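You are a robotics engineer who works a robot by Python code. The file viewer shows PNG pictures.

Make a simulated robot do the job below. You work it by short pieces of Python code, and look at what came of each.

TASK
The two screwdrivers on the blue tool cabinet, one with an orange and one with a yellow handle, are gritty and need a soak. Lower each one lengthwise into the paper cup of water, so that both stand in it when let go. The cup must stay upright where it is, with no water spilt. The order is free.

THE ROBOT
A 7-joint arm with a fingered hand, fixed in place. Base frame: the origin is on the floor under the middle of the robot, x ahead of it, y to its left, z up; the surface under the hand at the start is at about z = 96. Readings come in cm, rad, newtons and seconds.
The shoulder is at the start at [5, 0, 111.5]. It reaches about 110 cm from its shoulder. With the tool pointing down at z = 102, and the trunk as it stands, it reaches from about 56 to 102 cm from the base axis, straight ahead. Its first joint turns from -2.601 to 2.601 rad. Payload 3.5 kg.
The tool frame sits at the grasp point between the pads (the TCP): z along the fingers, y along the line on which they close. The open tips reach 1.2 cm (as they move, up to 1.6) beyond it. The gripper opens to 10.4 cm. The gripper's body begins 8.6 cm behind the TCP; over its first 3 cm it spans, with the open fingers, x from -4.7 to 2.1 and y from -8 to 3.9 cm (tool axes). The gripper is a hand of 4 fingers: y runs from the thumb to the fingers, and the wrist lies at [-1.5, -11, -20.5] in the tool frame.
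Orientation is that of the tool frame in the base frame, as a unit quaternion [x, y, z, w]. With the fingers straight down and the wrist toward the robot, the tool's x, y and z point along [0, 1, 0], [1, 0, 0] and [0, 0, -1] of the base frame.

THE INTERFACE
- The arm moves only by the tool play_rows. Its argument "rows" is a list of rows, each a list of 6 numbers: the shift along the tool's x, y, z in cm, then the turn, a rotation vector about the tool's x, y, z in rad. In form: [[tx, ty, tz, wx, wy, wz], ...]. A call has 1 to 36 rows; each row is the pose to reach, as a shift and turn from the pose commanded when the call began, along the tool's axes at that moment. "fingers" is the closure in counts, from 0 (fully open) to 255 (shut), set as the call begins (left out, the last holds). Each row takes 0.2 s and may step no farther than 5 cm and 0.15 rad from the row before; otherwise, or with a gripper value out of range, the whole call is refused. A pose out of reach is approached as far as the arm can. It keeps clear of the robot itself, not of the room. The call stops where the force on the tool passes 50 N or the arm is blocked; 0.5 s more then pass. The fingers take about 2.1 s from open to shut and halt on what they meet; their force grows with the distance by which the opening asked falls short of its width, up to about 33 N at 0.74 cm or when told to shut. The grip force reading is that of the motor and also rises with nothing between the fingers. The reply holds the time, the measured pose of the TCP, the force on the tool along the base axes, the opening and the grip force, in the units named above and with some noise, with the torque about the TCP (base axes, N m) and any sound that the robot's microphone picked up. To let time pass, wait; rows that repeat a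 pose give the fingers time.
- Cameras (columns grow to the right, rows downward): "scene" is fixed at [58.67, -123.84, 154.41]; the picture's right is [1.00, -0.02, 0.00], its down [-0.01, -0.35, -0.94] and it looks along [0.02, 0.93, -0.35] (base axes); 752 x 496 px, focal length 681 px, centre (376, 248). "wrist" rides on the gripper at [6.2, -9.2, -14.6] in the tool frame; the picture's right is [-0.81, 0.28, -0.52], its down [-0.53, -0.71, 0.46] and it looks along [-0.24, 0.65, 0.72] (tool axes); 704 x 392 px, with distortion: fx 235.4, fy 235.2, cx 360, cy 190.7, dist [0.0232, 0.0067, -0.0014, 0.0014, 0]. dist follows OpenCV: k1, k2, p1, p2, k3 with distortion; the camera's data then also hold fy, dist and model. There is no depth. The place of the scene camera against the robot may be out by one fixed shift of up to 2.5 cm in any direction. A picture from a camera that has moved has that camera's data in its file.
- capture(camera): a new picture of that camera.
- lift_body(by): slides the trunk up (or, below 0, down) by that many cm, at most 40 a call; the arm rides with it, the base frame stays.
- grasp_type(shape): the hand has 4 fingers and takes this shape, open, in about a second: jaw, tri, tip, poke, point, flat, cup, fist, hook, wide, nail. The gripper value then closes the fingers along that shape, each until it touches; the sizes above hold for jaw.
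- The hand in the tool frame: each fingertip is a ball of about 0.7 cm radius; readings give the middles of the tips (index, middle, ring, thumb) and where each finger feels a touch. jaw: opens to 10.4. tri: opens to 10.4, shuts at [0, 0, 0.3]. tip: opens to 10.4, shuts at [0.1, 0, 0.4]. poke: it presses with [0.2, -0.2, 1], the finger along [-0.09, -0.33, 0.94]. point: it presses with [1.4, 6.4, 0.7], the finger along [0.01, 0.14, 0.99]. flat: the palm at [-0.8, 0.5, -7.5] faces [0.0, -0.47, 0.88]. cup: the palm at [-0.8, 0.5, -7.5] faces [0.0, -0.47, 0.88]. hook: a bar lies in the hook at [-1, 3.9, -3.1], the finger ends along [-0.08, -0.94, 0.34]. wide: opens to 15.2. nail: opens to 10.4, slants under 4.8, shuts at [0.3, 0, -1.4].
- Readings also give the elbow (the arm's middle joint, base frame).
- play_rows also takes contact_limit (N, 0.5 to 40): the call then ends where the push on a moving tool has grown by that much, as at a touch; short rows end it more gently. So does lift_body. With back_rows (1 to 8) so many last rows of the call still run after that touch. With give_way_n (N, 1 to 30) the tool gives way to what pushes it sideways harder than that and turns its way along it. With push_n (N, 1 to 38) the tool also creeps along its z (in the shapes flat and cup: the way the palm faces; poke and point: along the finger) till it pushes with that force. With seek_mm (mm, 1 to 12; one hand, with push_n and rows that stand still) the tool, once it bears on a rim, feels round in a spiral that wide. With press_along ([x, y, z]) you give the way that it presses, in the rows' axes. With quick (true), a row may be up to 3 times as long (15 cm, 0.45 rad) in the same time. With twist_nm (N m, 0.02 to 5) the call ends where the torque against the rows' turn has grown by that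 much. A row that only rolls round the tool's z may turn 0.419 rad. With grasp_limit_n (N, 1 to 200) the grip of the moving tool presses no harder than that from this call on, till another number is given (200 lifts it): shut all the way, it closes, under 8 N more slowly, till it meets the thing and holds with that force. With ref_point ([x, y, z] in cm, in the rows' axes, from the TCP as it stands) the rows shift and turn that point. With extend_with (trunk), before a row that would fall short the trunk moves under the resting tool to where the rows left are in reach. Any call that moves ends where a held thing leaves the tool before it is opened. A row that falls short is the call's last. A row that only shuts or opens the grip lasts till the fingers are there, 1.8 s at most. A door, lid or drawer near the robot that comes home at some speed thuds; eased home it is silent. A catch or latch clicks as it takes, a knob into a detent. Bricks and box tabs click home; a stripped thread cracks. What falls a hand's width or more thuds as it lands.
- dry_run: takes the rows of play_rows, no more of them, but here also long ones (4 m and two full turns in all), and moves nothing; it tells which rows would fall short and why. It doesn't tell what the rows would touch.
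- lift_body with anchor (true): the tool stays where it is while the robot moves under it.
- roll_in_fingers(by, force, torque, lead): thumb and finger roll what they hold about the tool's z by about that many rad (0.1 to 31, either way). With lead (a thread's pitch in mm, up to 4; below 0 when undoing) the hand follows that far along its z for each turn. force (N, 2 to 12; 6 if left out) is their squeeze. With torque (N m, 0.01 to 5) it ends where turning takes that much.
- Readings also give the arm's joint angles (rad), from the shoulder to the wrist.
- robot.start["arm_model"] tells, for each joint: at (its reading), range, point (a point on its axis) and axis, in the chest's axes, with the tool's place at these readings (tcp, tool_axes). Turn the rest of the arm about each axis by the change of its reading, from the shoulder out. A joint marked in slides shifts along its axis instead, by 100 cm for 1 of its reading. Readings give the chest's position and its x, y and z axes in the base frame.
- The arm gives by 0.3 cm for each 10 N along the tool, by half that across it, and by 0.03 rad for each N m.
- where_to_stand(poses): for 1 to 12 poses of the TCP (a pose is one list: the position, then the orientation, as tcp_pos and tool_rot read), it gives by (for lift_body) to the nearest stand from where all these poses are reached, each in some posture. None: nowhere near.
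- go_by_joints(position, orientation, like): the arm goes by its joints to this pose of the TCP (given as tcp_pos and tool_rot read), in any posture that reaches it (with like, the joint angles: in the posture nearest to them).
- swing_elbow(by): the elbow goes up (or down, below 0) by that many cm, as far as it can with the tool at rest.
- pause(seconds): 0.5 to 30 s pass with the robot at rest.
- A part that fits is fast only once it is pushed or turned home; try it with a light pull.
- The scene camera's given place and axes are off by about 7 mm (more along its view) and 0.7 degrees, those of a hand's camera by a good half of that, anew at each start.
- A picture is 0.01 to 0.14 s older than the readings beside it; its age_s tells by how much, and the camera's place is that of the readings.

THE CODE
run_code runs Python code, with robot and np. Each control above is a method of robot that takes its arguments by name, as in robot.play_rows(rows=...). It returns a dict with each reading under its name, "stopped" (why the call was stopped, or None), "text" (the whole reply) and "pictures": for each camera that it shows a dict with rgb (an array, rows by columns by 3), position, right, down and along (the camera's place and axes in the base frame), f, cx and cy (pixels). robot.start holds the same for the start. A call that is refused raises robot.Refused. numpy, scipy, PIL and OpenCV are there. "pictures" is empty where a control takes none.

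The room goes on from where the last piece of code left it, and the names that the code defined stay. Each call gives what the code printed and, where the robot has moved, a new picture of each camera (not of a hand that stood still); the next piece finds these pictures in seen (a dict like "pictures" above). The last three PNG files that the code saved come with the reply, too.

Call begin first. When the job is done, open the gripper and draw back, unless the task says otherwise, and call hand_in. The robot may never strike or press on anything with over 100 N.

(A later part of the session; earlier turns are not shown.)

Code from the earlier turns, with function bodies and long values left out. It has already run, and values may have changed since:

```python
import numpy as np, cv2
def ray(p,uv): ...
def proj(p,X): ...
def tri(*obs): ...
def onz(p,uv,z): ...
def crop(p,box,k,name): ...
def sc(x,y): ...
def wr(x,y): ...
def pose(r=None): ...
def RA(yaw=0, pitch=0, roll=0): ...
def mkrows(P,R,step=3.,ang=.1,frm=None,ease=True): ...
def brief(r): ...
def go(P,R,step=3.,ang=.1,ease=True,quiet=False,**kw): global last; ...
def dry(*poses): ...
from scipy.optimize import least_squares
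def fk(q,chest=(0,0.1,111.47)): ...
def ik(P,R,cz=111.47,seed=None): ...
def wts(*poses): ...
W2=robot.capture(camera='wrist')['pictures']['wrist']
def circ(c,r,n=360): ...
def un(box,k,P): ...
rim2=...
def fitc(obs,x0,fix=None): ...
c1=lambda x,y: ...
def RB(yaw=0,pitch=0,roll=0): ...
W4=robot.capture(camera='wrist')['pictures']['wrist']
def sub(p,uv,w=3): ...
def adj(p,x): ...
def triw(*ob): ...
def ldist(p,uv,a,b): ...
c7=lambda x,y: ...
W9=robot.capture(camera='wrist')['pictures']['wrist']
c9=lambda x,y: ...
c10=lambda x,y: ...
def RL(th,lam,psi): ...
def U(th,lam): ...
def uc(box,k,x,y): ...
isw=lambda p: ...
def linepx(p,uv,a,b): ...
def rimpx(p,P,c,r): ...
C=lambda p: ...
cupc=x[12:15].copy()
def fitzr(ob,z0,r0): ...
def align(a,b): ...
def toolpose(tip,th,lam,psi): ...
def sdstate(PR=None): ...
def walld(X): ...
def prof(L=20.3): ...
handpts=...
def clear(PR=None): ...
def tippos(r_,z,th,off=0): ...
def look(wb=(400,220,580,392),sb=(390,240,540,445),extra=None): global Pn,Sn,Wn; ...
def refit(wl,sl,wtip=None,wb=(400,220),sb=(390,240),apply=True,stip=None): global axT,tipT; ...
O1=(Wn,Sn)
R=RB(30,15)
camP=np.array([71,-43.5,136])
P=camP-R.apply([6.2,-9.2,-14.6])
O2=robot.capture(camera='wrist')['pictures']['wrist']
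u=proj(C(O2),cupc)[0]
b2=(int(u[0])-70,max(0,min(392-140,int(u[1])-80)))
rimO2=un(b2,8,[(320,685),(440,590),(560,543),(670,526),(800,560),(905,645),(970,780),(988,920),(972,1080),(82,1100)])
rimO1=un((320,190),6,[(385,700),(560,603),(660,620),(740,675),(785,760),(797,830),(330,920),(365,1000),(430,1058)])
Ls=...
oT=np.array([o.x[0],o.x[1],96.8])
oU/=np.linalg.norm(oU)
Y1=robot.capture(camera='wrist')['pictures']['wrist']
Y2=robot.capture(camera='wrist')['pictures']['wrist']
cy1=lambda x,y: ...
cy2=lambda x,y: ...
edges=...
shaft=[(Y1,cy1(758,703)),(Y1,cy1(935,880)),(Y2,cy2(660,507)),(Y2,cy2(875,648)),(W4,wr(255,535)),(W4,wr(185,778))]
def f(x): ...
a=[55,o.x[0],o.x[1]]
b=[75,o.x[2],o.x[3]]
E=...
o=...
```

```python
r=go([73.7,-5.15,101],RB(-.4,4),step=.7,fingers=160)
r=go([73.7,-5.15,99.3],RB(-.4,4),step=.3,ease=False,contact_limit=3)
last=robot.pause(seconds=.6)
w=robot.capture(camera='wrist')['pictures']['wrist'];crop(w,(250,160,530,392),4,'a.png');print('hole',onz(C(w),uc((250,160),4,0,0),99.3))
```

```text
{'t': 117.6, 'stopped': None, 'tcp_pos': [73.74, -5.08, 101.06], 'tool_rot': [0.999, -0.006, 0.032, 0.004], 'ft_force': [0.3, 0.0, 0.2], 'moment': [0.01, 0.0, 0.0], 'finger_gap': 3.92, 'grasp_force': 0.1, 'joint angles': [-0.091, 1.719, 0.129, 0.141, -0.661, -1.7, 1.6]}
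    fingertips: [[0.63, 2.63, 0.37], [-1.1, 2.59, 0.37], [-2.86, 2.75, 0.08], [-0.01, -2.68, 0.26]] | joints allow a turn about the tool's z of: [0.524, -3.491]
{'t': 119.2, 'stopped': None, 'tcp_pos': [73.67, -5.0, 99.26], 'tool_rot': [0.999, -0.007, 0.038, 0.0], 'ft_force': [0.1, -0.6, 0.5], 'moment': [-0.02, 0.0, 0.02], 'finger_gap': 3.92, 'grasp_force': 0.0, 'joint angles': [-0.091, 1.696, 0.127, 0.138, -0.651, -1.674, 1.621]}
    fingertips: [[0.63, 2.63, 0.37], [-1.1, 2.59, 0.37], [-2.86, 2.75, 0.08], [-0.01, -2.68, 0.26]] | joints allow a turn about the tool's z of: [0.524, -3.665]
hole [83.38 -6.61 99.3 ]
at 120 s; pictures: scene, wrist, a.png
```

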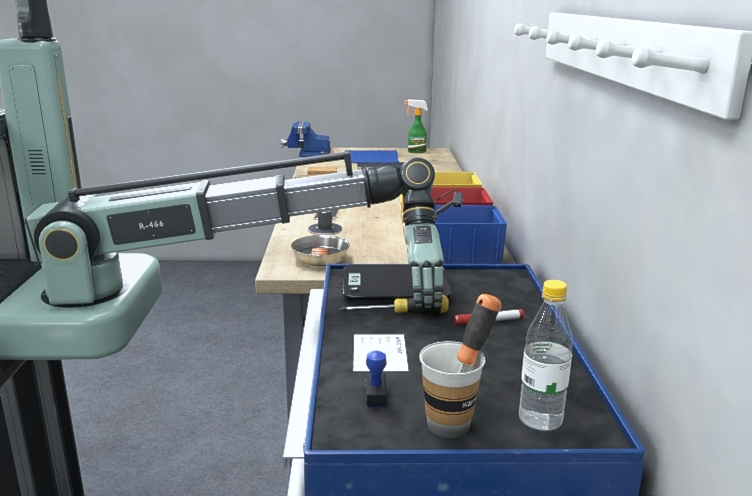

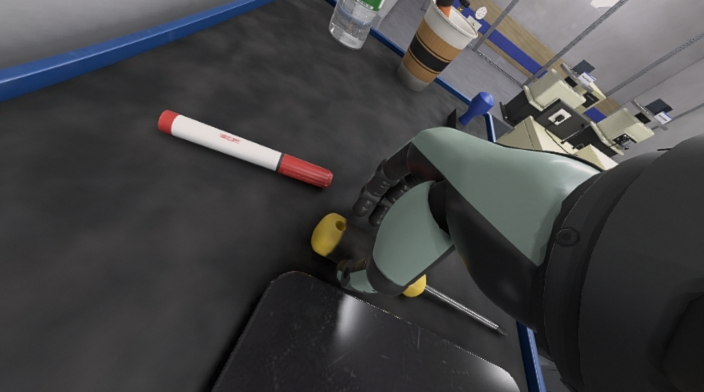

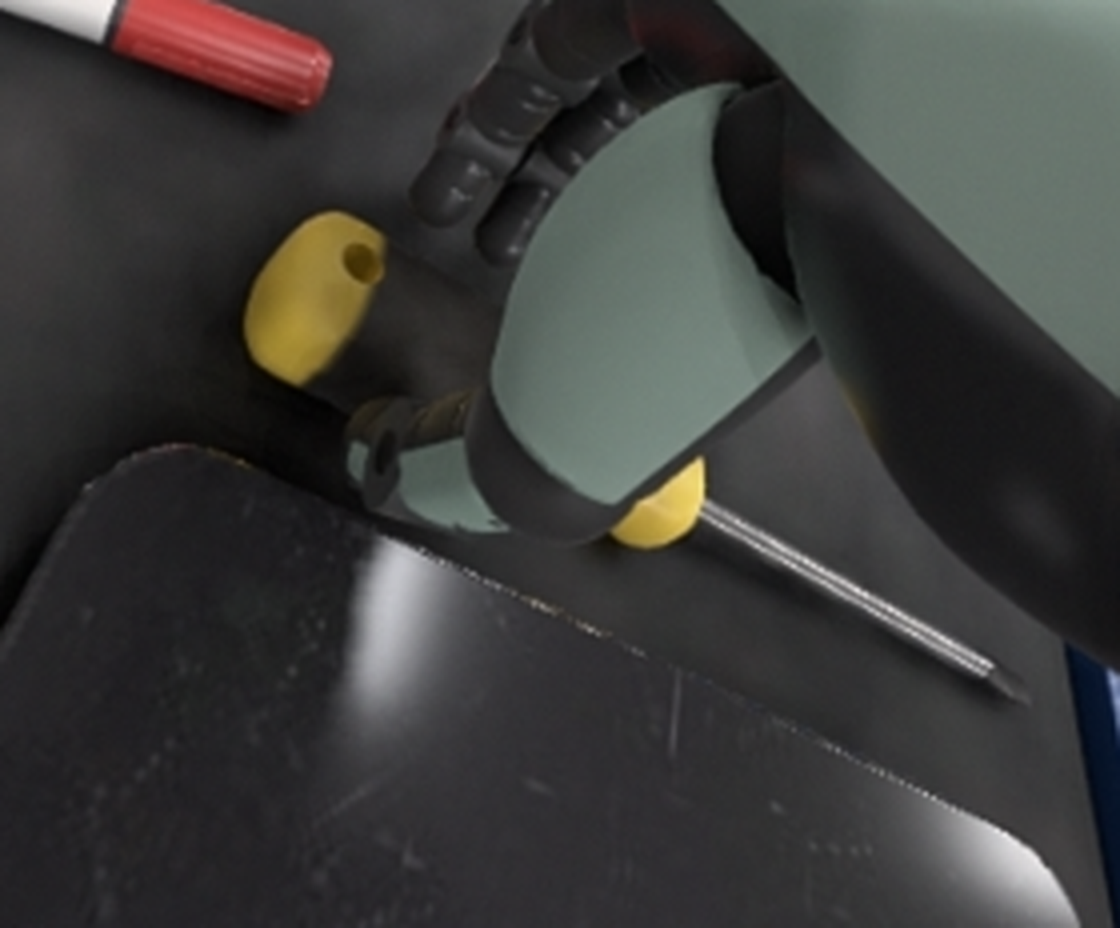

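```python
print('hole',onz(C(w),uc((250,160),4,362,263),99.32))
r=go([73.7,-5.1,97.85],RB(-.4,4),step=.2,ease=False,contact_limit=3)
if not r['stopped']:
    last=robot.play_rows(rows=[[0]*6]*6,fingers=255,grasp_limit_n=24);brief(last)
    last=robot.pause(seconds=.8);brief(last)
w=robot.capture(camera='wrist')['pictures']['wrist'];crop(w,(250,160,530,392),4,'a.png')
```

```text
hole [75.29 -5.21 99.32]
{'t': 121.7, 'stopped': None, 'tcp_pos': [73.68, -5.24, 98.04], 'tool_rot': [0.999, -0.002, 0.033, 0.0], 'ft_force': [0.6, -0.2, -0.2], 'moment': [0.03, -0.01, -0.01], 'finger_gap': 3.92, 'grasp_force': 0.2, 'joint angles': [-0.087, 1.676, 0.127, 0.138, -0.649, -1.656, 1.62]}
    fingertips: [[0.63, 2.63, 0.37], [-1.1, 2.59, 0.37], [-2.86, 2.75, 0.08], [-0.01, -2.68, 0.26]] | joints allow a turn about the tool's z of: [0.524, -3.665]
{'t': 123.6, 'stopped': None, 'tcp_pos': [73.65, -5.2, 98.0], 'tool_rot': [0.999, -0.002, 0.033, 0.0], 'ft_force': [-0.6, 1.2, -0.3], 'moment': [0.0, 0.01, -0.01], 'finger_gap': 2.29, 'grasp_force': 24.0, 'joint angles': [-0.087, 1.676, 0.127, 0.138, -0.649, -1.658, 1.62]}
    mean force: [0.03, -0.26, 0.04] | fingertips: [[0.68, 1.49, 0.27], [-1.13, 1.96, 0.4], [-2.78, 1.73, 0.04], [0.22, -2.09, 0.33]] | touch: [[0.79, 1.26, 0.39], [-1.01, 1.49, 0.33], [-2.62, 1.27, -0.03], [0.22, -1.61, 0.26]] | joints allow a turn about the tool's z of: [0.524, -3.665]
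{'t': 124.4, 'stopped': None, 'tcp_pos': [73.71, -5.23, 98.0], 'tool_rot': [0.999, -0.002, 0.033, 0.0], 'ft_force': [0.0, 0.4, 0.6], 'moment': [0.02, -0.01, -0.02], 'finger_gap': 2.18, 'grasp_force': 24.3, 'joint angles': [-0.087, 1.676, 0.127, 0.138, -0.649, -1.656, 1.62]}
    mean force: [-0.55, 0.54, 0.54] | fingertips: [[0.68, 1.49, 0.27], [-1.13, 1.96, 0.4], [-2.74, 1.85, 0.01], [0.22, -2.09, 0.33]] | touch: [[0.92, 1.28, 0.35], [-0.95, 1.47, 0.28], [-2.76, 1.24, -0.01], [0.14, -1.59, 0.36]]
at 124 s; pictures: scene, wrist, a.png
```

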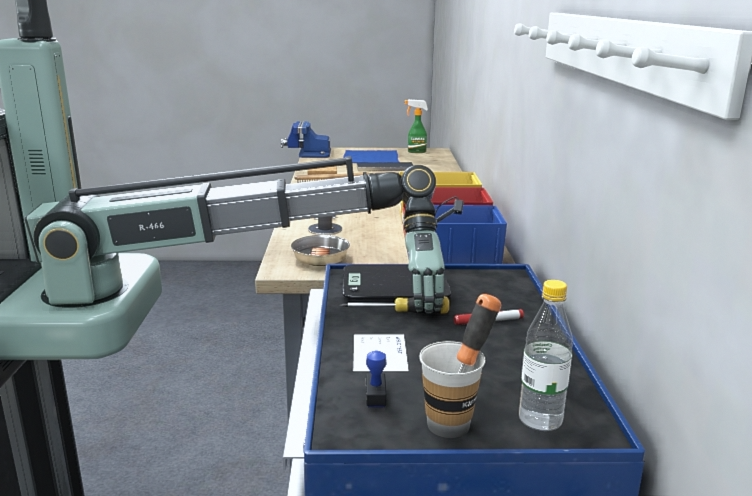

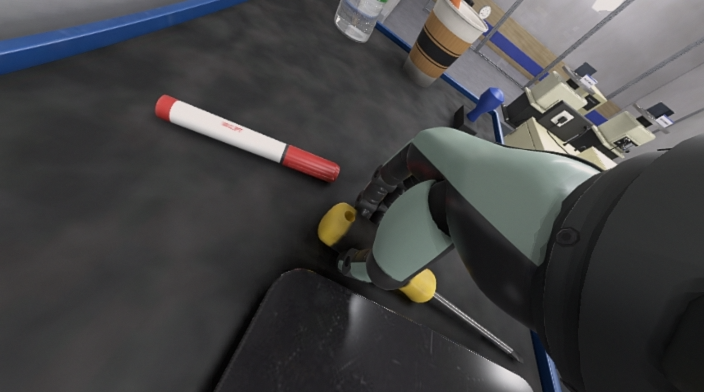

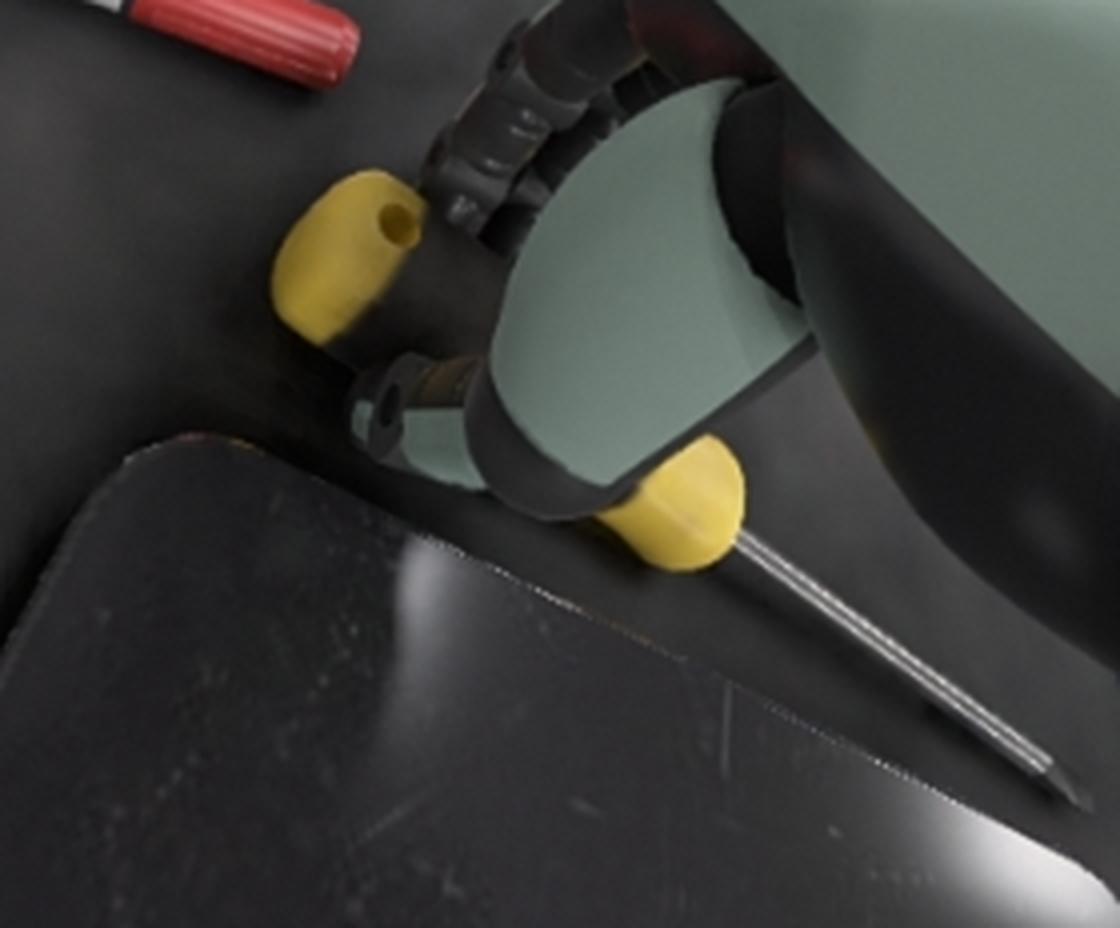

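```python
r=go([73.7,-5.5,101],RB(-.4,4),step=.6,quiet=True);print(r['stopped'])
r=go([73,-8,108],RB(0,8),step=1.2)
last=robot.pause(seconds=3);brief(last)
H1=robot.capture(camera='wrist')['pictures']['wrist'];crop(H1,(270,150,550,392),4,'a.png')
SH1=robot.capture(camera='scene')['pictures']['scene'];crop(SH1,(310,200,490,340),6,'b.png');PH1=pose()
```

```text
None
{'t': 128.8, 'stopped': None, 'tcp_pos': [72.77, -7.96, 107.81], 'tool_rot': [0.998, -0.001, 0.069, -0.002], 'ft_force': [0.3, 0.2, -0.8], 'moment': [0.01, -0.05, 0.0], 'finger_gap': 2.16, 'grasp_force': 24.1, 'joint angles': [-0.045, 1.827, 0.124, 0.134, -0.651, -1.693, 1.539]}
    fingertips: [[0.68, 1.49, 0.27], [-1.13, 1.96, 0.4], [-2.78, 1.73, 0.04], [0.1, -2.11, 0.27]] | touch: [[0.81, 1.38, 0.45], [-1.07, 1.47, 0.28], [-2.74, 1.41, -0.04], [-0.05, -1.6, 0.21]] | joints allow a turn about the tool's z of: [0.524, -3.491]
{'t': 131.8, 'stopped': None, 'tcp_pos': [72.78, -7.96, 107.8], 'tool_rot': [0.998, -0.001, 0.069, -0.002], 'ft_force': [-0.1, 0.1, -0.9], 'moment': [-0.01, -0.05, 0.01], 'finger_gap': 2.2, 'grasp_force': 23.9, 'joint angles': [-0.045, 1.827, 0.124, 0.134, -0.651, -1.693, 1.539]}
    mean force: [0.04, -0.06, -0.78] | fingertips: [[0.52, 1.5, 0.29], [-1.09, 2.04, 0.46], [-2.78, 1.73, 0.04], [-0.01, -2.13, 0.27]] | touch: [[0.47, 1.4, 0.5], [-1.13, 1.51, 0.29], [-2.66, 1.36, 0.02], [-0.02, -1.56, 0.26]]
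at 132 s; pictures: scene, wrist, a.png, b.png
```

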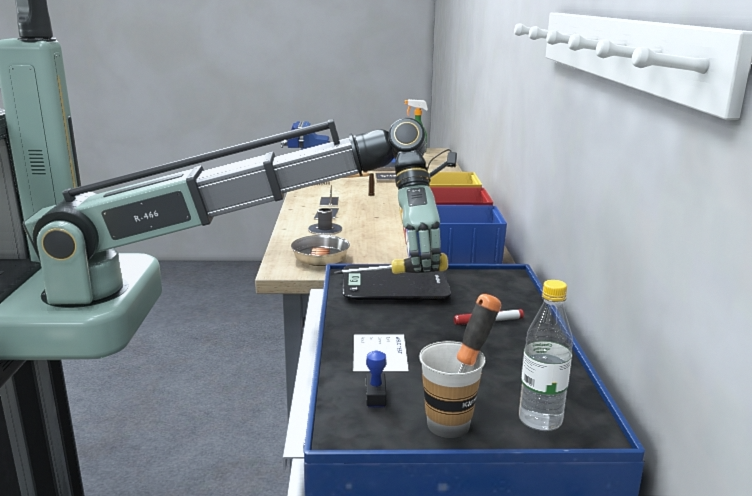

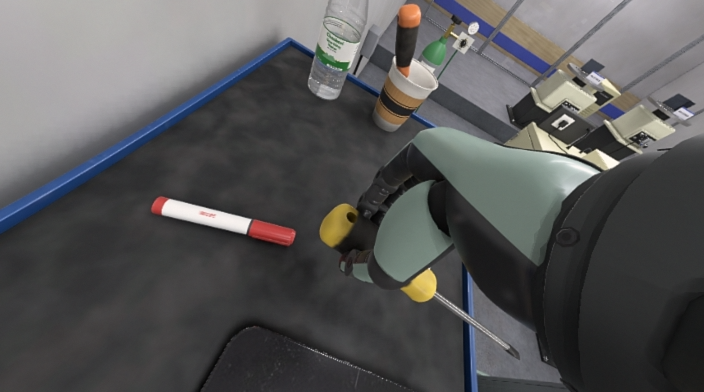

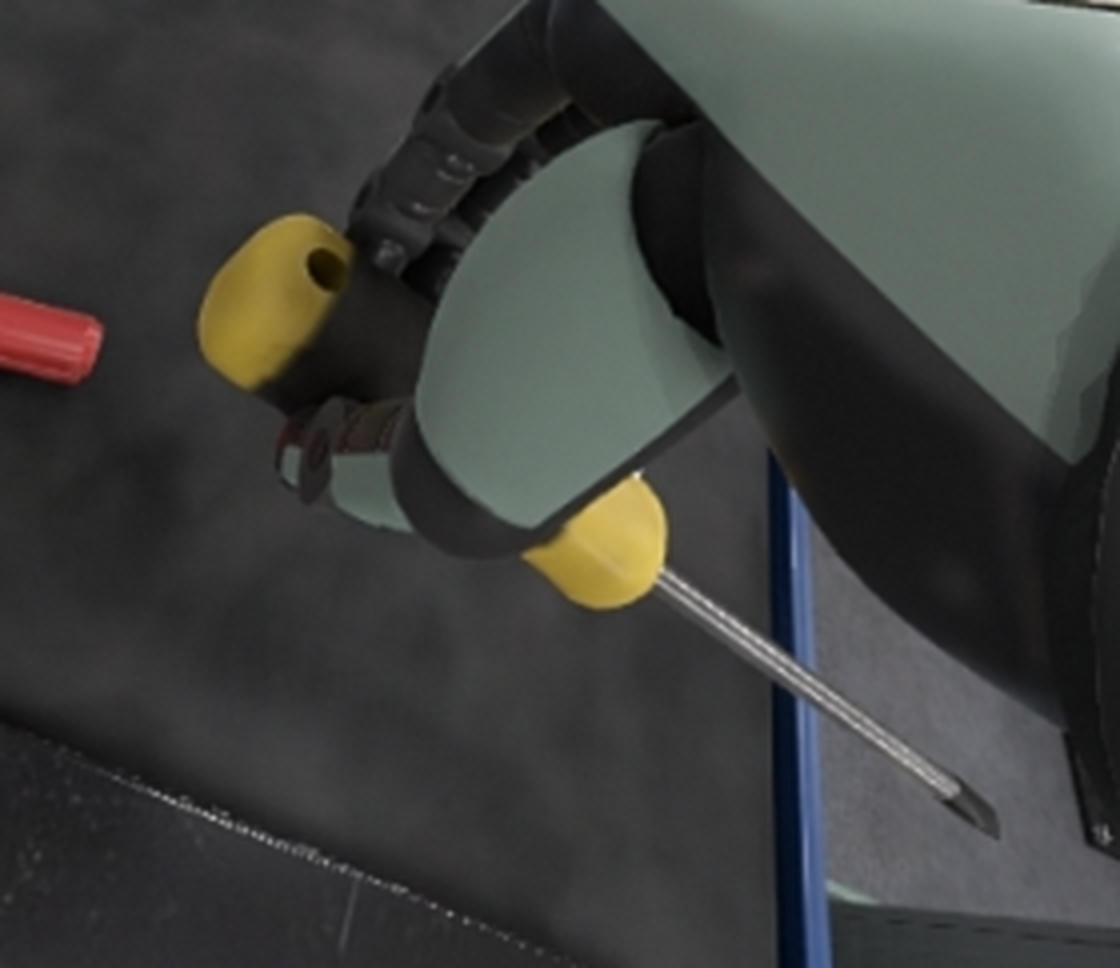

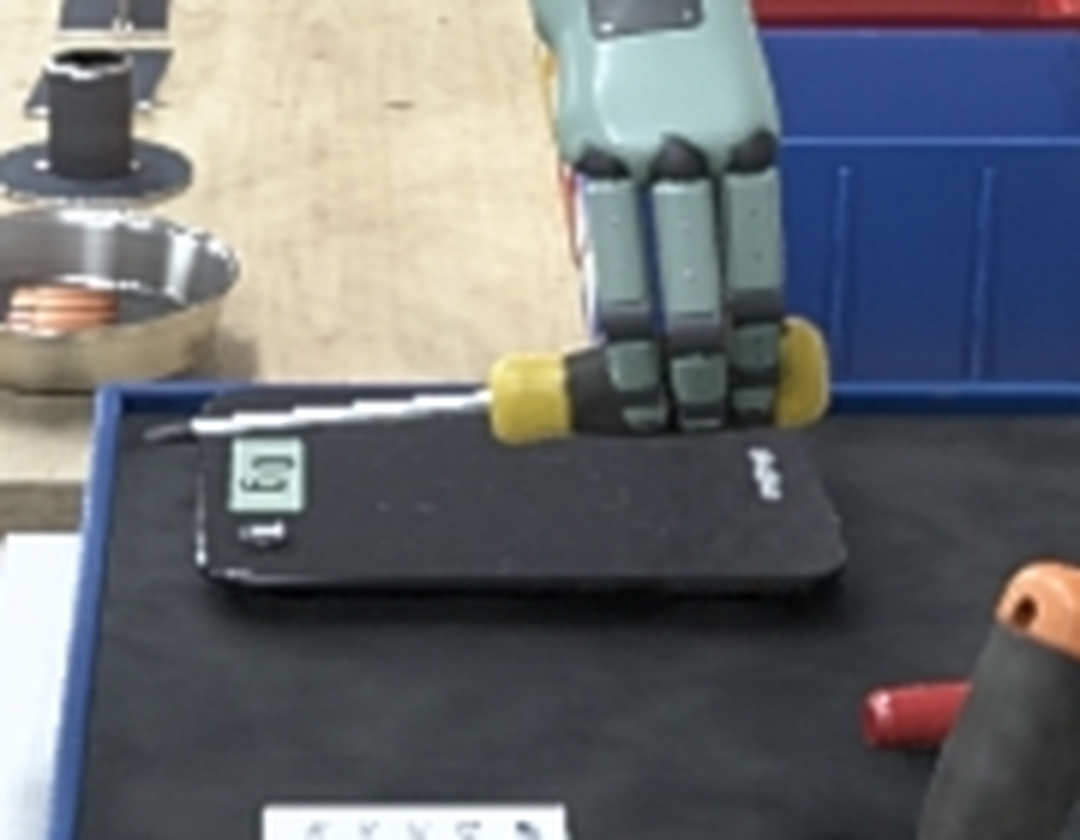

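```python
dry(([71,-14,119],RB(-8,45)),([69,-24,129],RL(-90,20,-20)),([70.5,-48,128],RL(-90,20,-20)),([71,-47.5,114],RL(-90,22,-20)),([71,-48.5,113],RL(-90,28,-20)))
r=go([71,-14,119],RB(-8,45),step=2,ang=.07,quiet=True)
r=go([69,-26,129],RL(-90,20,-20),step=2,ang=.07)
last=robot.pause(seconds=1);brief(last)
H2=robot.capture(camera='wrist')['pictures']['wrist'];crop(H2,(400,240,580,392),6,'a.png')
SH2=robot.capture(camera='scene')['pictures']['scene'];crop(SH2,(340,120,520,300),6,'b.png');PH2=pose()
```

```text
every row is in reach
fingertips at the last pose, as now bent (base frame): [[70.8, -50.1, 112.8], [70.8, -49.8, 111.1], [70.6, -48.7, 109.8], [72.1, -46.8, 113.9]]
{'t': 139.3, 'stopped': None, 'tcp_pos': [68.99, -26.1, 129.34], 'tool_rot': [0.708, -0.24, 0.664, 0.001], 'ft_force': [0.6, -0.3, -0.7], 'moment': [-0.02, 0.01, 0.01], 'finger_gap': 2.14, 'grasp_force': 24.0, 'joint angles': [0.192, 1.997, 0.066, 0.077, -0.888, -1.038, 2.592]}
    fingertips: [[0.63, 1.48, 0.36], [-1.06, 1.94, 0.44], [-2.78, 1.73, 0.04], [-0.01, -2.13, 0.27]] | touch: [[0.59, 1.34, 0.5], [-1.06, 1.49, 0.29], [-2.75, 1.4, -0.04], [0.06, -1.6, 0.34]] | joints allow a turn about the tool's z of: [1.047, -1.571]
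{'t': 140.3, 'stopped': None, 'tcp_pos': [69.03, -26.1, 129.3], 'tool_rot': [0.708, -0.24, 0.664, 0.001], 'ft_force': [0.6, 0.7, -0.4], 'moment': [-0.04, 0.0, 0.01], 'finger_gap': 2.14, 'grasp_force': 24.4, 'joint angles': [0.192, 1.997, 0.066, 0.077, -0.888, -1.038, 2.592]}
    mean force: [0.1, 0.15, -0.75] | fingertips: [[0.63, 1.48, 0.36], [-1.06, 1.94, 0.44], [-2.78, 1.73, 0.04], [-0.01, -2.13, 0.27]] | touch: [[0.73, 1.33, 0.35], [-1.1, 1.54, 0.34], [-2.75, 1.42, 0.02], [0.02, -1.65, 0.28]]
at 140 s; pictures: scene, wrist, a.png, b.png
```

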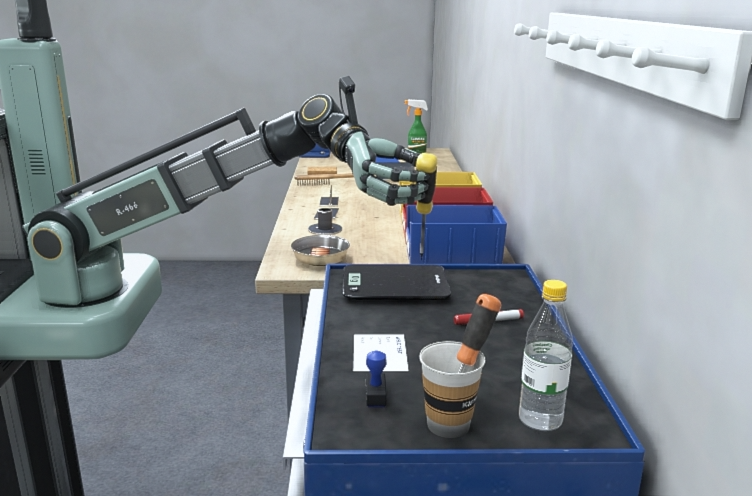

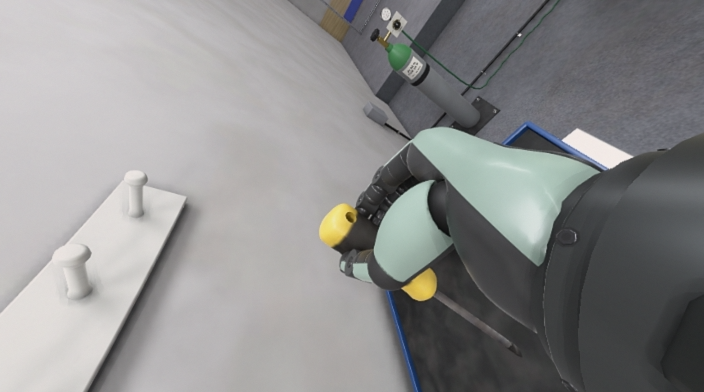

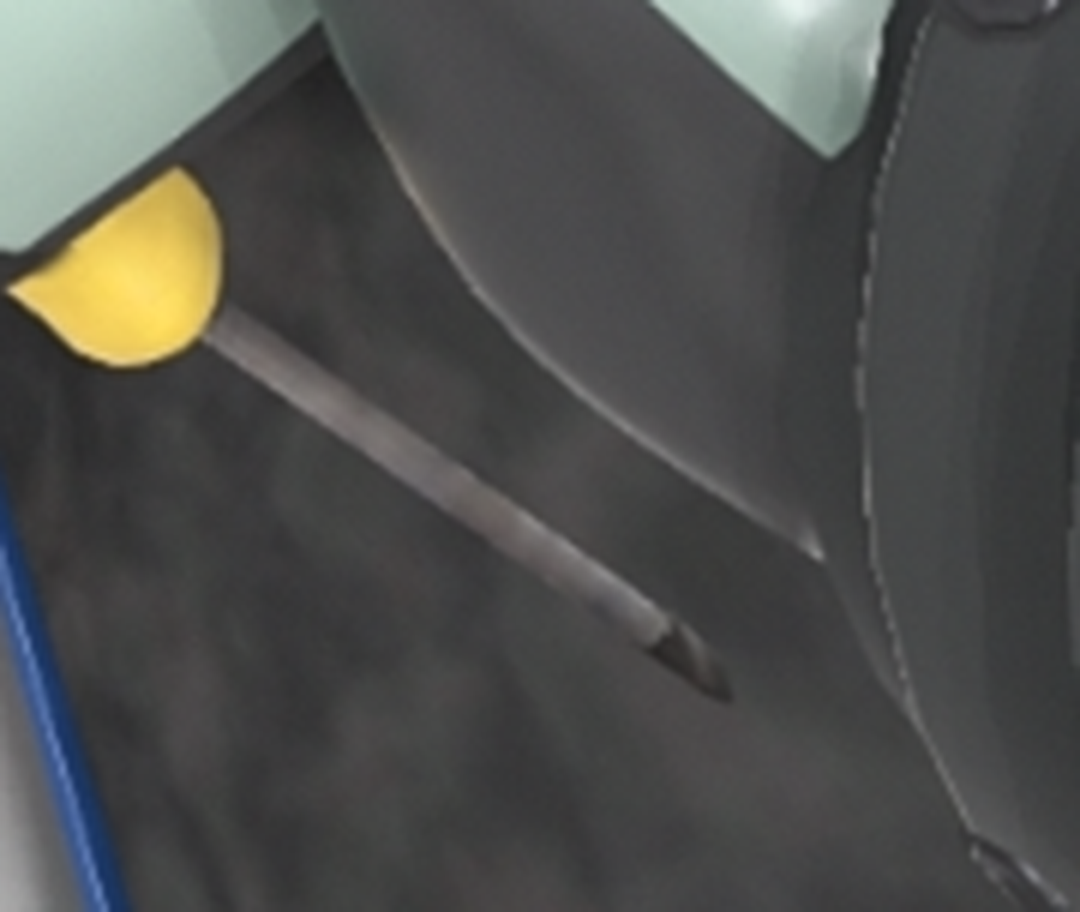

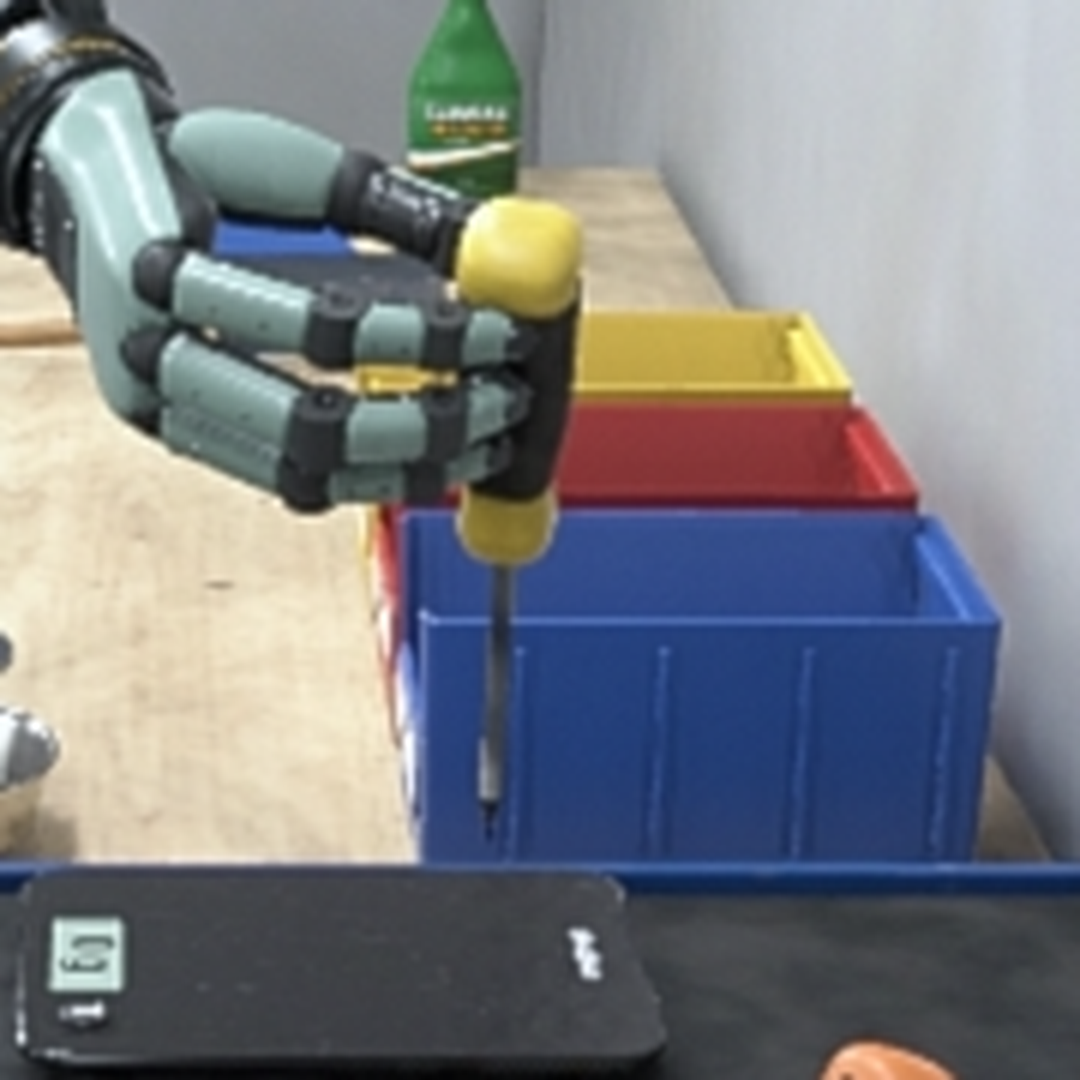

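```python
Wn,Sn,Pn=H2,SH2,PH2
tipT=np.array([-18.45,-1.2,0.3]);axT=np.array([0,-.1,0.])
refit([(215,322),(450,490),(660,638)],[(504,570),(497,690),(490,795)],(729,693),wb=(400,240),sb=(340,120),stip=(488,842))
print('check H1',proj(C(SH1),PH1[0]+PH1[1].apply(tipT)),uc((310,200),6,143,434))
cupc=np.array([72.2,-42.42,107.25]);cupr=4.55
SH=10.9
oS=np.arange(0,19.2,.2);oR=np.interp(oS,[0,10,10.6,12.5,15,20],[.3,.3,1.42,1.33,1.65,1.65]);oP=oT+oS[:,None]*oU
def clear2(PR=None):
    P,R=PR or pose();c=clear((P,R));t,u=sdstate((P,R));ss,rr=prof(21.5)
    D=np.linalg.norm((t+ss[:,None]*u)[:,None]-oP[None],axis=2)-rr[:,None]-oR[None]
    H=np.linalg.norm((P+R.apply(handpts[:,:3]))[:,None]-oP[None],axis=2)-handpts[:,3:]-oR[None]
    c['o_shaft']=round(float(D[:100].min()),2);c['o_handle']=round(float(D[105:].min()),2);c['o_hand']=round(float(H.min()),2);return c
for th in (-80,-90,-105,-120):
  for off in (-1.3,-1.0,1.0,1.3):
    rr=-np.sqrt(2.1**2-off**2)
    for dth in (0,):
        print(th,off,clear2(toolpose(tippos(rr,96.8,th,off),th+dth,21,-20)))
```

```text
refit [-18.56  -1.34   0.49   0.03   0.12] [ 0.7  0.2  0.2  1.5  0.5 -0.8  0.5 -0.9  0.7 -0.6 -0.8 -0.1  0.2  0.8
  0.8]
check H1 [[331.99640859 272.62357856]] (333.3333333333333, 271.8333333333333)
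-80 -1.3 {'tip': [-1.57, 1.4, 96.8], 'lean': 21.0, 'head': -80.0, 'tipgap': 0.43, 'gap': 0.01, 'hand': 3.41, 'o_shaft': 0.46, 'o_handle': 1.93, 'o_hand': 4.42}
-80 -1.0 {'tip': [-1.31, 1.64, 96.8], 'lean': 21.0, 'head': -80.0, 'tipgap': 0.43, 'gap': 0.31, 'hand': 3.31, 'o_shaft': 0.35, 'o_handle': 1.59, 'o_hand': 4.11}
-80 1.0 {'tip': [0.66, 1.99, 96.8], 'lean': 21.0, 'head': -80.0, 'tipgap': 0.43, 'gap': 0.31, 'hand': 3.2, 'o_shaft': -0.02, 'o_handle': 0.52, 'o_hand': 3.0}
-80 1.3 {'tip': [0.99, 1.85, 96.8], 'lean': 21.0, 'head': -80.0, 'tipgap': 0.43, 'gap': 0.01, 'hand': 3.25, 'o_shaft': 0.33, 'o_handle': 0.61, 'o_hand': 3.03}
-90 -1.3 {'tip': [-1.3, 1.65, 96.8], 'lean': 21.0, 'head': -90.0, 'tipgap': 0.43, 'gap': 0.01, 'hand': 3.37, 'o_shaft': 0.59, 'o_handle': 2.07, 'o_hand': 4.88}
-90 -1.0 {'tip': [-1.0, 1.85, 96.8], 'lean': 21.0, 'head': -90.0, 'tipgap': 0.43, 'gap': 0.31, 'hand': 3.27, 'o_shaft': 0.45, 'o_handle': 1.74, 'o_hand': 4.58}
-90 1.0 {'tip': [1.0, 1.85, 96.8], 'lean': 21.0, 'head': -90.0, 'tipgap': 0.43, 'gap': 0.31, 'hand': 3.18, 'o_shaft': 0.01, 'o_handle': 0.79, 'o_hand': 3.56}
-90 1.3 {'tip': [1.3, 1.65, 96.8], 'lean': 21.0, 'head': -90.0, 'tipgap': 0.43, 'gap': 0.01, 'hand': 3.24, 'o_shaft': 0.36, 'o_handle': 0.9, 'o_hand': 3.61}
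-105 -1.3 {'tip': [-0.83, 1.93, 96.8], 'lean': 21.0, 'head': -105.0, 'tipgap': 0.43, 'gap': 0.01, 'hand': 3.31, 'o_shaft': 0.76, 'o_handle': 2.23, 'o_hand': 5.47}
-105 -1.0 {'tip': [-0.49, 2.04, 96.8], 'lean': 21.0, 'head': -105.0, 'tipgap': 0.43, 'gap': 0.31, 'hand': 3.21, 'o_shaft': 0.57, 'o_handle': 1.91, 'o_hand': 5.17}
-105 1.0 {'tip': [1.44, 1.52, 96.8], 'lean': 21.0, 'head': -105.0, 'tipgap': 0.43, 'gap': 0.31, 'hand': 3.18, 'o_shaft': 0.05, 'o_handle': 1.15, 'o_hand': 4.3}
-105 1.3 {'tip': [1.68, 1.26, 96.8], 'lean': 21.0, 'head': -105.0, 'tipgap': 0.43, 'gap': 0.01, 'hand': 3.25, 'o_shaft': 0.4, 'o_handle': 1.3, 'o_hand': 4.38}
-120 -1.3 {'tip': [-0.3, 2.08, 96.8], 'lean': 21.0, 'head': -120.0, 'tipgap': 0.43, 'gap': 0.01, 'hand': 3.27, 'o_shaft': 0.91, 'o_handle': 2.3, 'o_hand': 5.92}
-120 -1.0 {'tip': [0.06, 2.1, 96.8], 'lean': 21.0, 'head': -120.0, 'tipgap': 0.43, 'gap': 0.31, 'hand': 3.18, 'o_shaft': 0.67, 'o_handle': 2.0, 'o_hand': 5.63}
-120 1.0 {'tip': [1.79, 1.1, 96.8], 'lean': 21.0, 'head': -120.0, 'tipgap': 0.43, 'gap': 0.31, 'hand': 3.2, 'o_shaft': 0.06, 'o_handle': 1.46, 'o_hand': 4.9}
-120 1.3 {'tip': [1.95, 0.78, 96.8], 'lean': 21.0, 'head': -120.0, 'tipgap': 0.43, 'gap': 0.01, 'hand': 3.29, 'o_shaft': 0.4, 'o_handle': 1.64, 'o_hand': 5.0}
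at 140 s; pictures: none, as the robot has not moved
```

```python
TH,PS=-100,-17
plan=[(1.2,110,-1.4,16),(0.4,106,-1.4,16.5),(-.6,102,-1.3,17.5),(-1.4,99,-1.1,19),(-1.75,97.7,-1.0,20),(-1.75,96.8,-1.0,20)]
for r_,z,off,lam in plan: print(clear2(toolpose(tippos(r_,z,TH,off),TH,lam,PS)))
dry(*[toolpose(tippos(r_,z,TH,off),TH,lam,PS) for r_,z,off,lam in plan])
r=go(*toolpose([68.5,-43,112],TH,16,PS),step=2,ang=.06,quiet=True)
r_,z,off,lam=plan[0]
r=go(*toolpose(tippos(r_,z,TH,off),TH,lam,PS),step=.8,ang=.04,quiet=True)
last=robot.pause(seconds=1);brief(last);print(clear2())
oex=[(oT+np.arange(0,20,1.)[:,None]*oU,(0,120,255))]
look(wb=(400,220,580,392),sb=(390,240,540,445),extra=oex)
```

```text
{'tip': [-1.59, -0.94, 110.0], 'lean': 16.0, 'head': -100.0, 'tipgap': 3.32, 'gap': 5.6, 'hand': 17.08, 'o_shaft': 3.69, 'o_handle': 9.7, 'o_hand': 14.95}
{'tip': [-1.45, -0.15, 106.0], 'lean': 16.5, 'head': -100.0, 'tipgap': 2.26, 'gap': 2.53, 'hand': 12.97, 'o_shaft': 1.85, 'o_handle': 7.19, 'o_hand': 11.47}
{'tip': [-1.18, 0.82, 102.0], 'lean': 17.5, 'head': -100.0, 'tipgap': 1.77, 'gap': 2.17, 'hand': 8.79, 'o_shaft': 1.13, 'o_handle': 4.7, 'o_hand': 8.12}
{'tip': [-0.84, 1.57, 99.0], 'lean': 19.0, 'head': -100.0, 'tipgap': 1.03, 'gap': 1.66, 'hand': 5.58, 'o_shaft': 0.85, 'o_handle': 3.02, 'o_hand': 6.08}
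{'tip': [-0.68, 1.9, 97.7], 'lean': 20.0, 'head': -100.0, 'tipgap': 0.63, 'gap': 0.77, 'hand': 4.17, 'o_shaft': 0.68, 'o_handle': 2.17, 'o_hand': 5.36}
{'tip': [-0.68, 1.9, 96.8], 'lean': 20.0, 'head': -100.0, 'tipgap': 0.52, 'gap': 0.41, 'hand': 3.3, 'o_shaft': 0.53, 'o_handle': 1.81, 'o_hand': 4.94}
every row is in reach
fingertips at the last pose, as now bent (base frame): [[70.1, -48.3, 114.3], [70.1, -48.3, 112.6], [69.9, -47.6, 111.0], [71.2, -44.8, 114.7]]
{'t': 146.8, 'stopped': None, 'tcp_pos': [69.42, -48.48, 127.82], 'tool_rot': [0.702, -0.176, 0.69, 0.029], 'ft_force': [0.1, 0.4, -0.8], 'moment': [-0.03, 0.02, 0.04], 'finger_gap': 2.14, 'grasp_force': 23.8, 'joint angles': [0.588, 1.878, 0.098, 0.106, -0.653, -0.576, 2.332]}
    mean force: [0.08, 0.22, -1.01] | fingertips: [[0.61, 1.52, 0.37], [-1.06, 1.94, 0.44], [-2.78, 1.73, 0.04], [0.01, -2.03, 0.27]] | touch: [[0.77, 1.37, 0.42], [-1.12, 1.56, 0.3], [-2.66, 1.47, 0.02], [-0.06, -1.59, 0.31]]
{'tip': [-1.68, -1.1, 109.91], 'lean': 16.0, 'head': -101.0, 'tipgap': 3.15, 'gap': 5.46, 'hand': 17.03, 'o_shaft': 3.78, 'o_handle': 9.82, 'o_hand': 15.05}
at 147 s; pictures: scene, wrist, a.png, b.png
```

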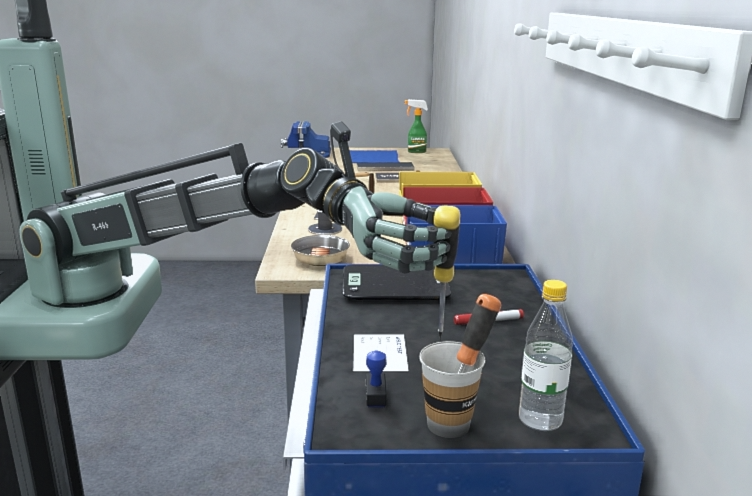

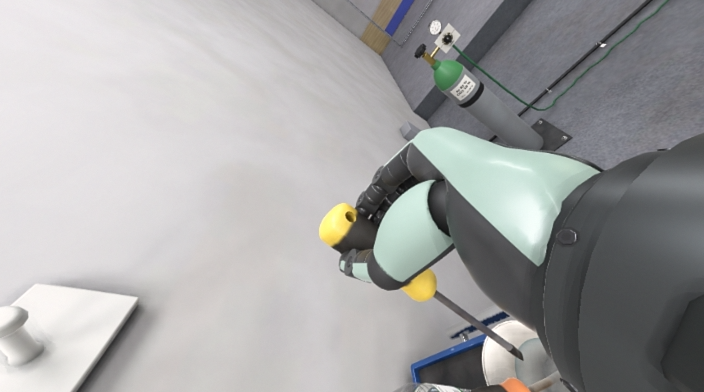

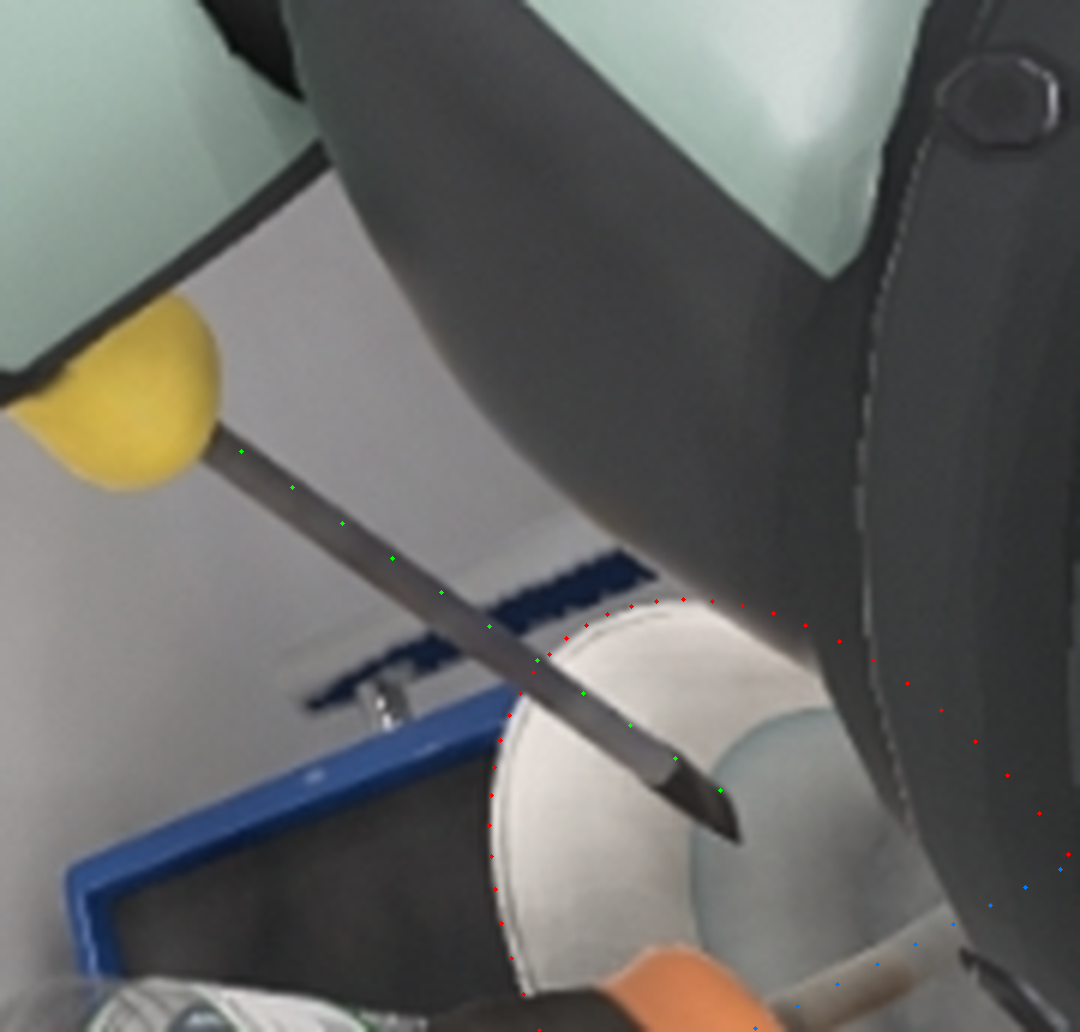

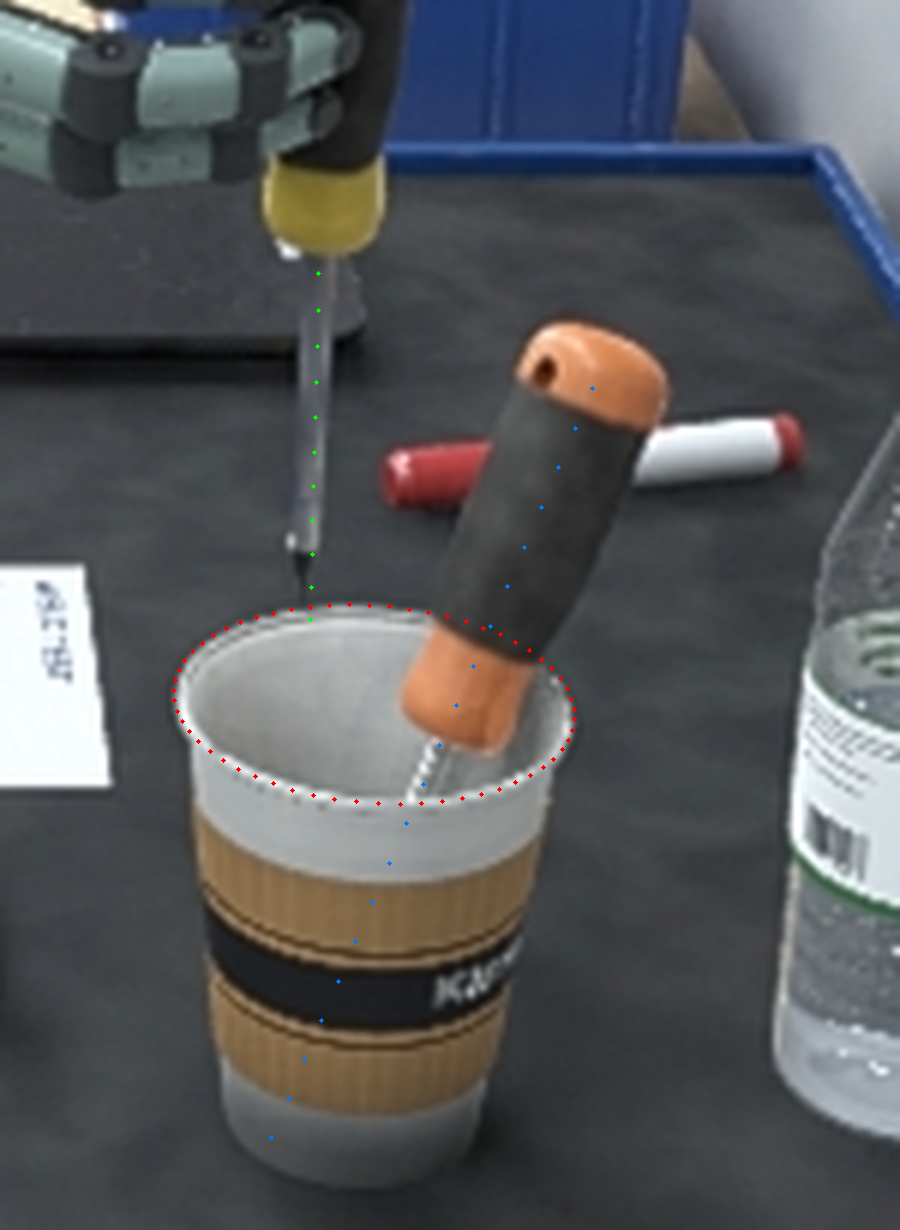

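```python
refit([(213,441),(440,607),(665,773)],[(320,260),(313,400),(305,545)],(736,828))
print(clear2())
for r_,z,off,lam in plan[1:3]:
    r=go(*toolpose(tippos(r_,z,TH,off),TH,lam,PS),step=.6,ang=.03,quiet=True,contact_limit=2.5);print(r['stopped'],clear2())
    if r['stopped']: break
last=robot.pause(seconds=1);brief(last)
look(wb=(400,220,580,392),sb=(390,240,540,445),extra=oex)
```

```text
refit [-18.49  -1.82   0.28   0.09   0.18] [ 0.3  0.2 -0.1  0.7  0.1 -0.9  0.5 -0.3  0.5 -0.5 -0.2  0.4  0.4]
{'tip': [-1.74, -0.61, 110.09], 'lean': 17.7, 'head': -99.0, 'tipgap': 3.38, 'gap': 5.67, 'hand': 17.03, 'o_shaft': 3.73, 'o_handle': 9.78, 'o_hand': 15.05}
None {'tip': [-1.34, -0.09, 106.14], 'lean': 16.8, 'head': -100.0, 'tipgap': 2.39, 'gap': 2.71, 'hand': 13.09, 'o_shaft': 1.73, 'o_handle': 7.17, 'o_hand': 11.42}
None {'tip': [-1.22, 0.49, 102.01], 'lean': 17.1, 'head': -100.0, 'tipgap': 1.88, 'gap': 1.98, 'hand': 8.91, 'o_shaft': 0.97, 'o_handle': 4.89, 'o_hand': 8.14}
{'t': 153.0, 'stopped': None, 'tcp_pos': [69.91, -47.19, 119.82], 'tool_rot': [0.701, -0.173, 0.691, 0.033], 'ft_force': [0.3, -0.2, -0.8], 'moment': [0.0, -0.01, 0.02], 'finger_gap': 2.15, 'grasp_force': 24.3, 'joint angles': [0.564, 1.742, 0.087, 0.096, -0.86, -0.485, 2.557]}
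    mean force: [0.2, 0.07, -0.79] | fingertips: [[0.61, 1.52, 0.37], [-1.06, 1.94, 0.44], [-2.81, 1.79, 0.02], [0.01, -2.03, 0.27]] | touch: [[0.68, 1.44, 0.41], [-1.12, 1.42, 0.25], [-2.63, 1.48, 0.1], [0.04, -1.53, 0.23]]
at 153 s; pictures: scene, wrist, a.png, b.png
```

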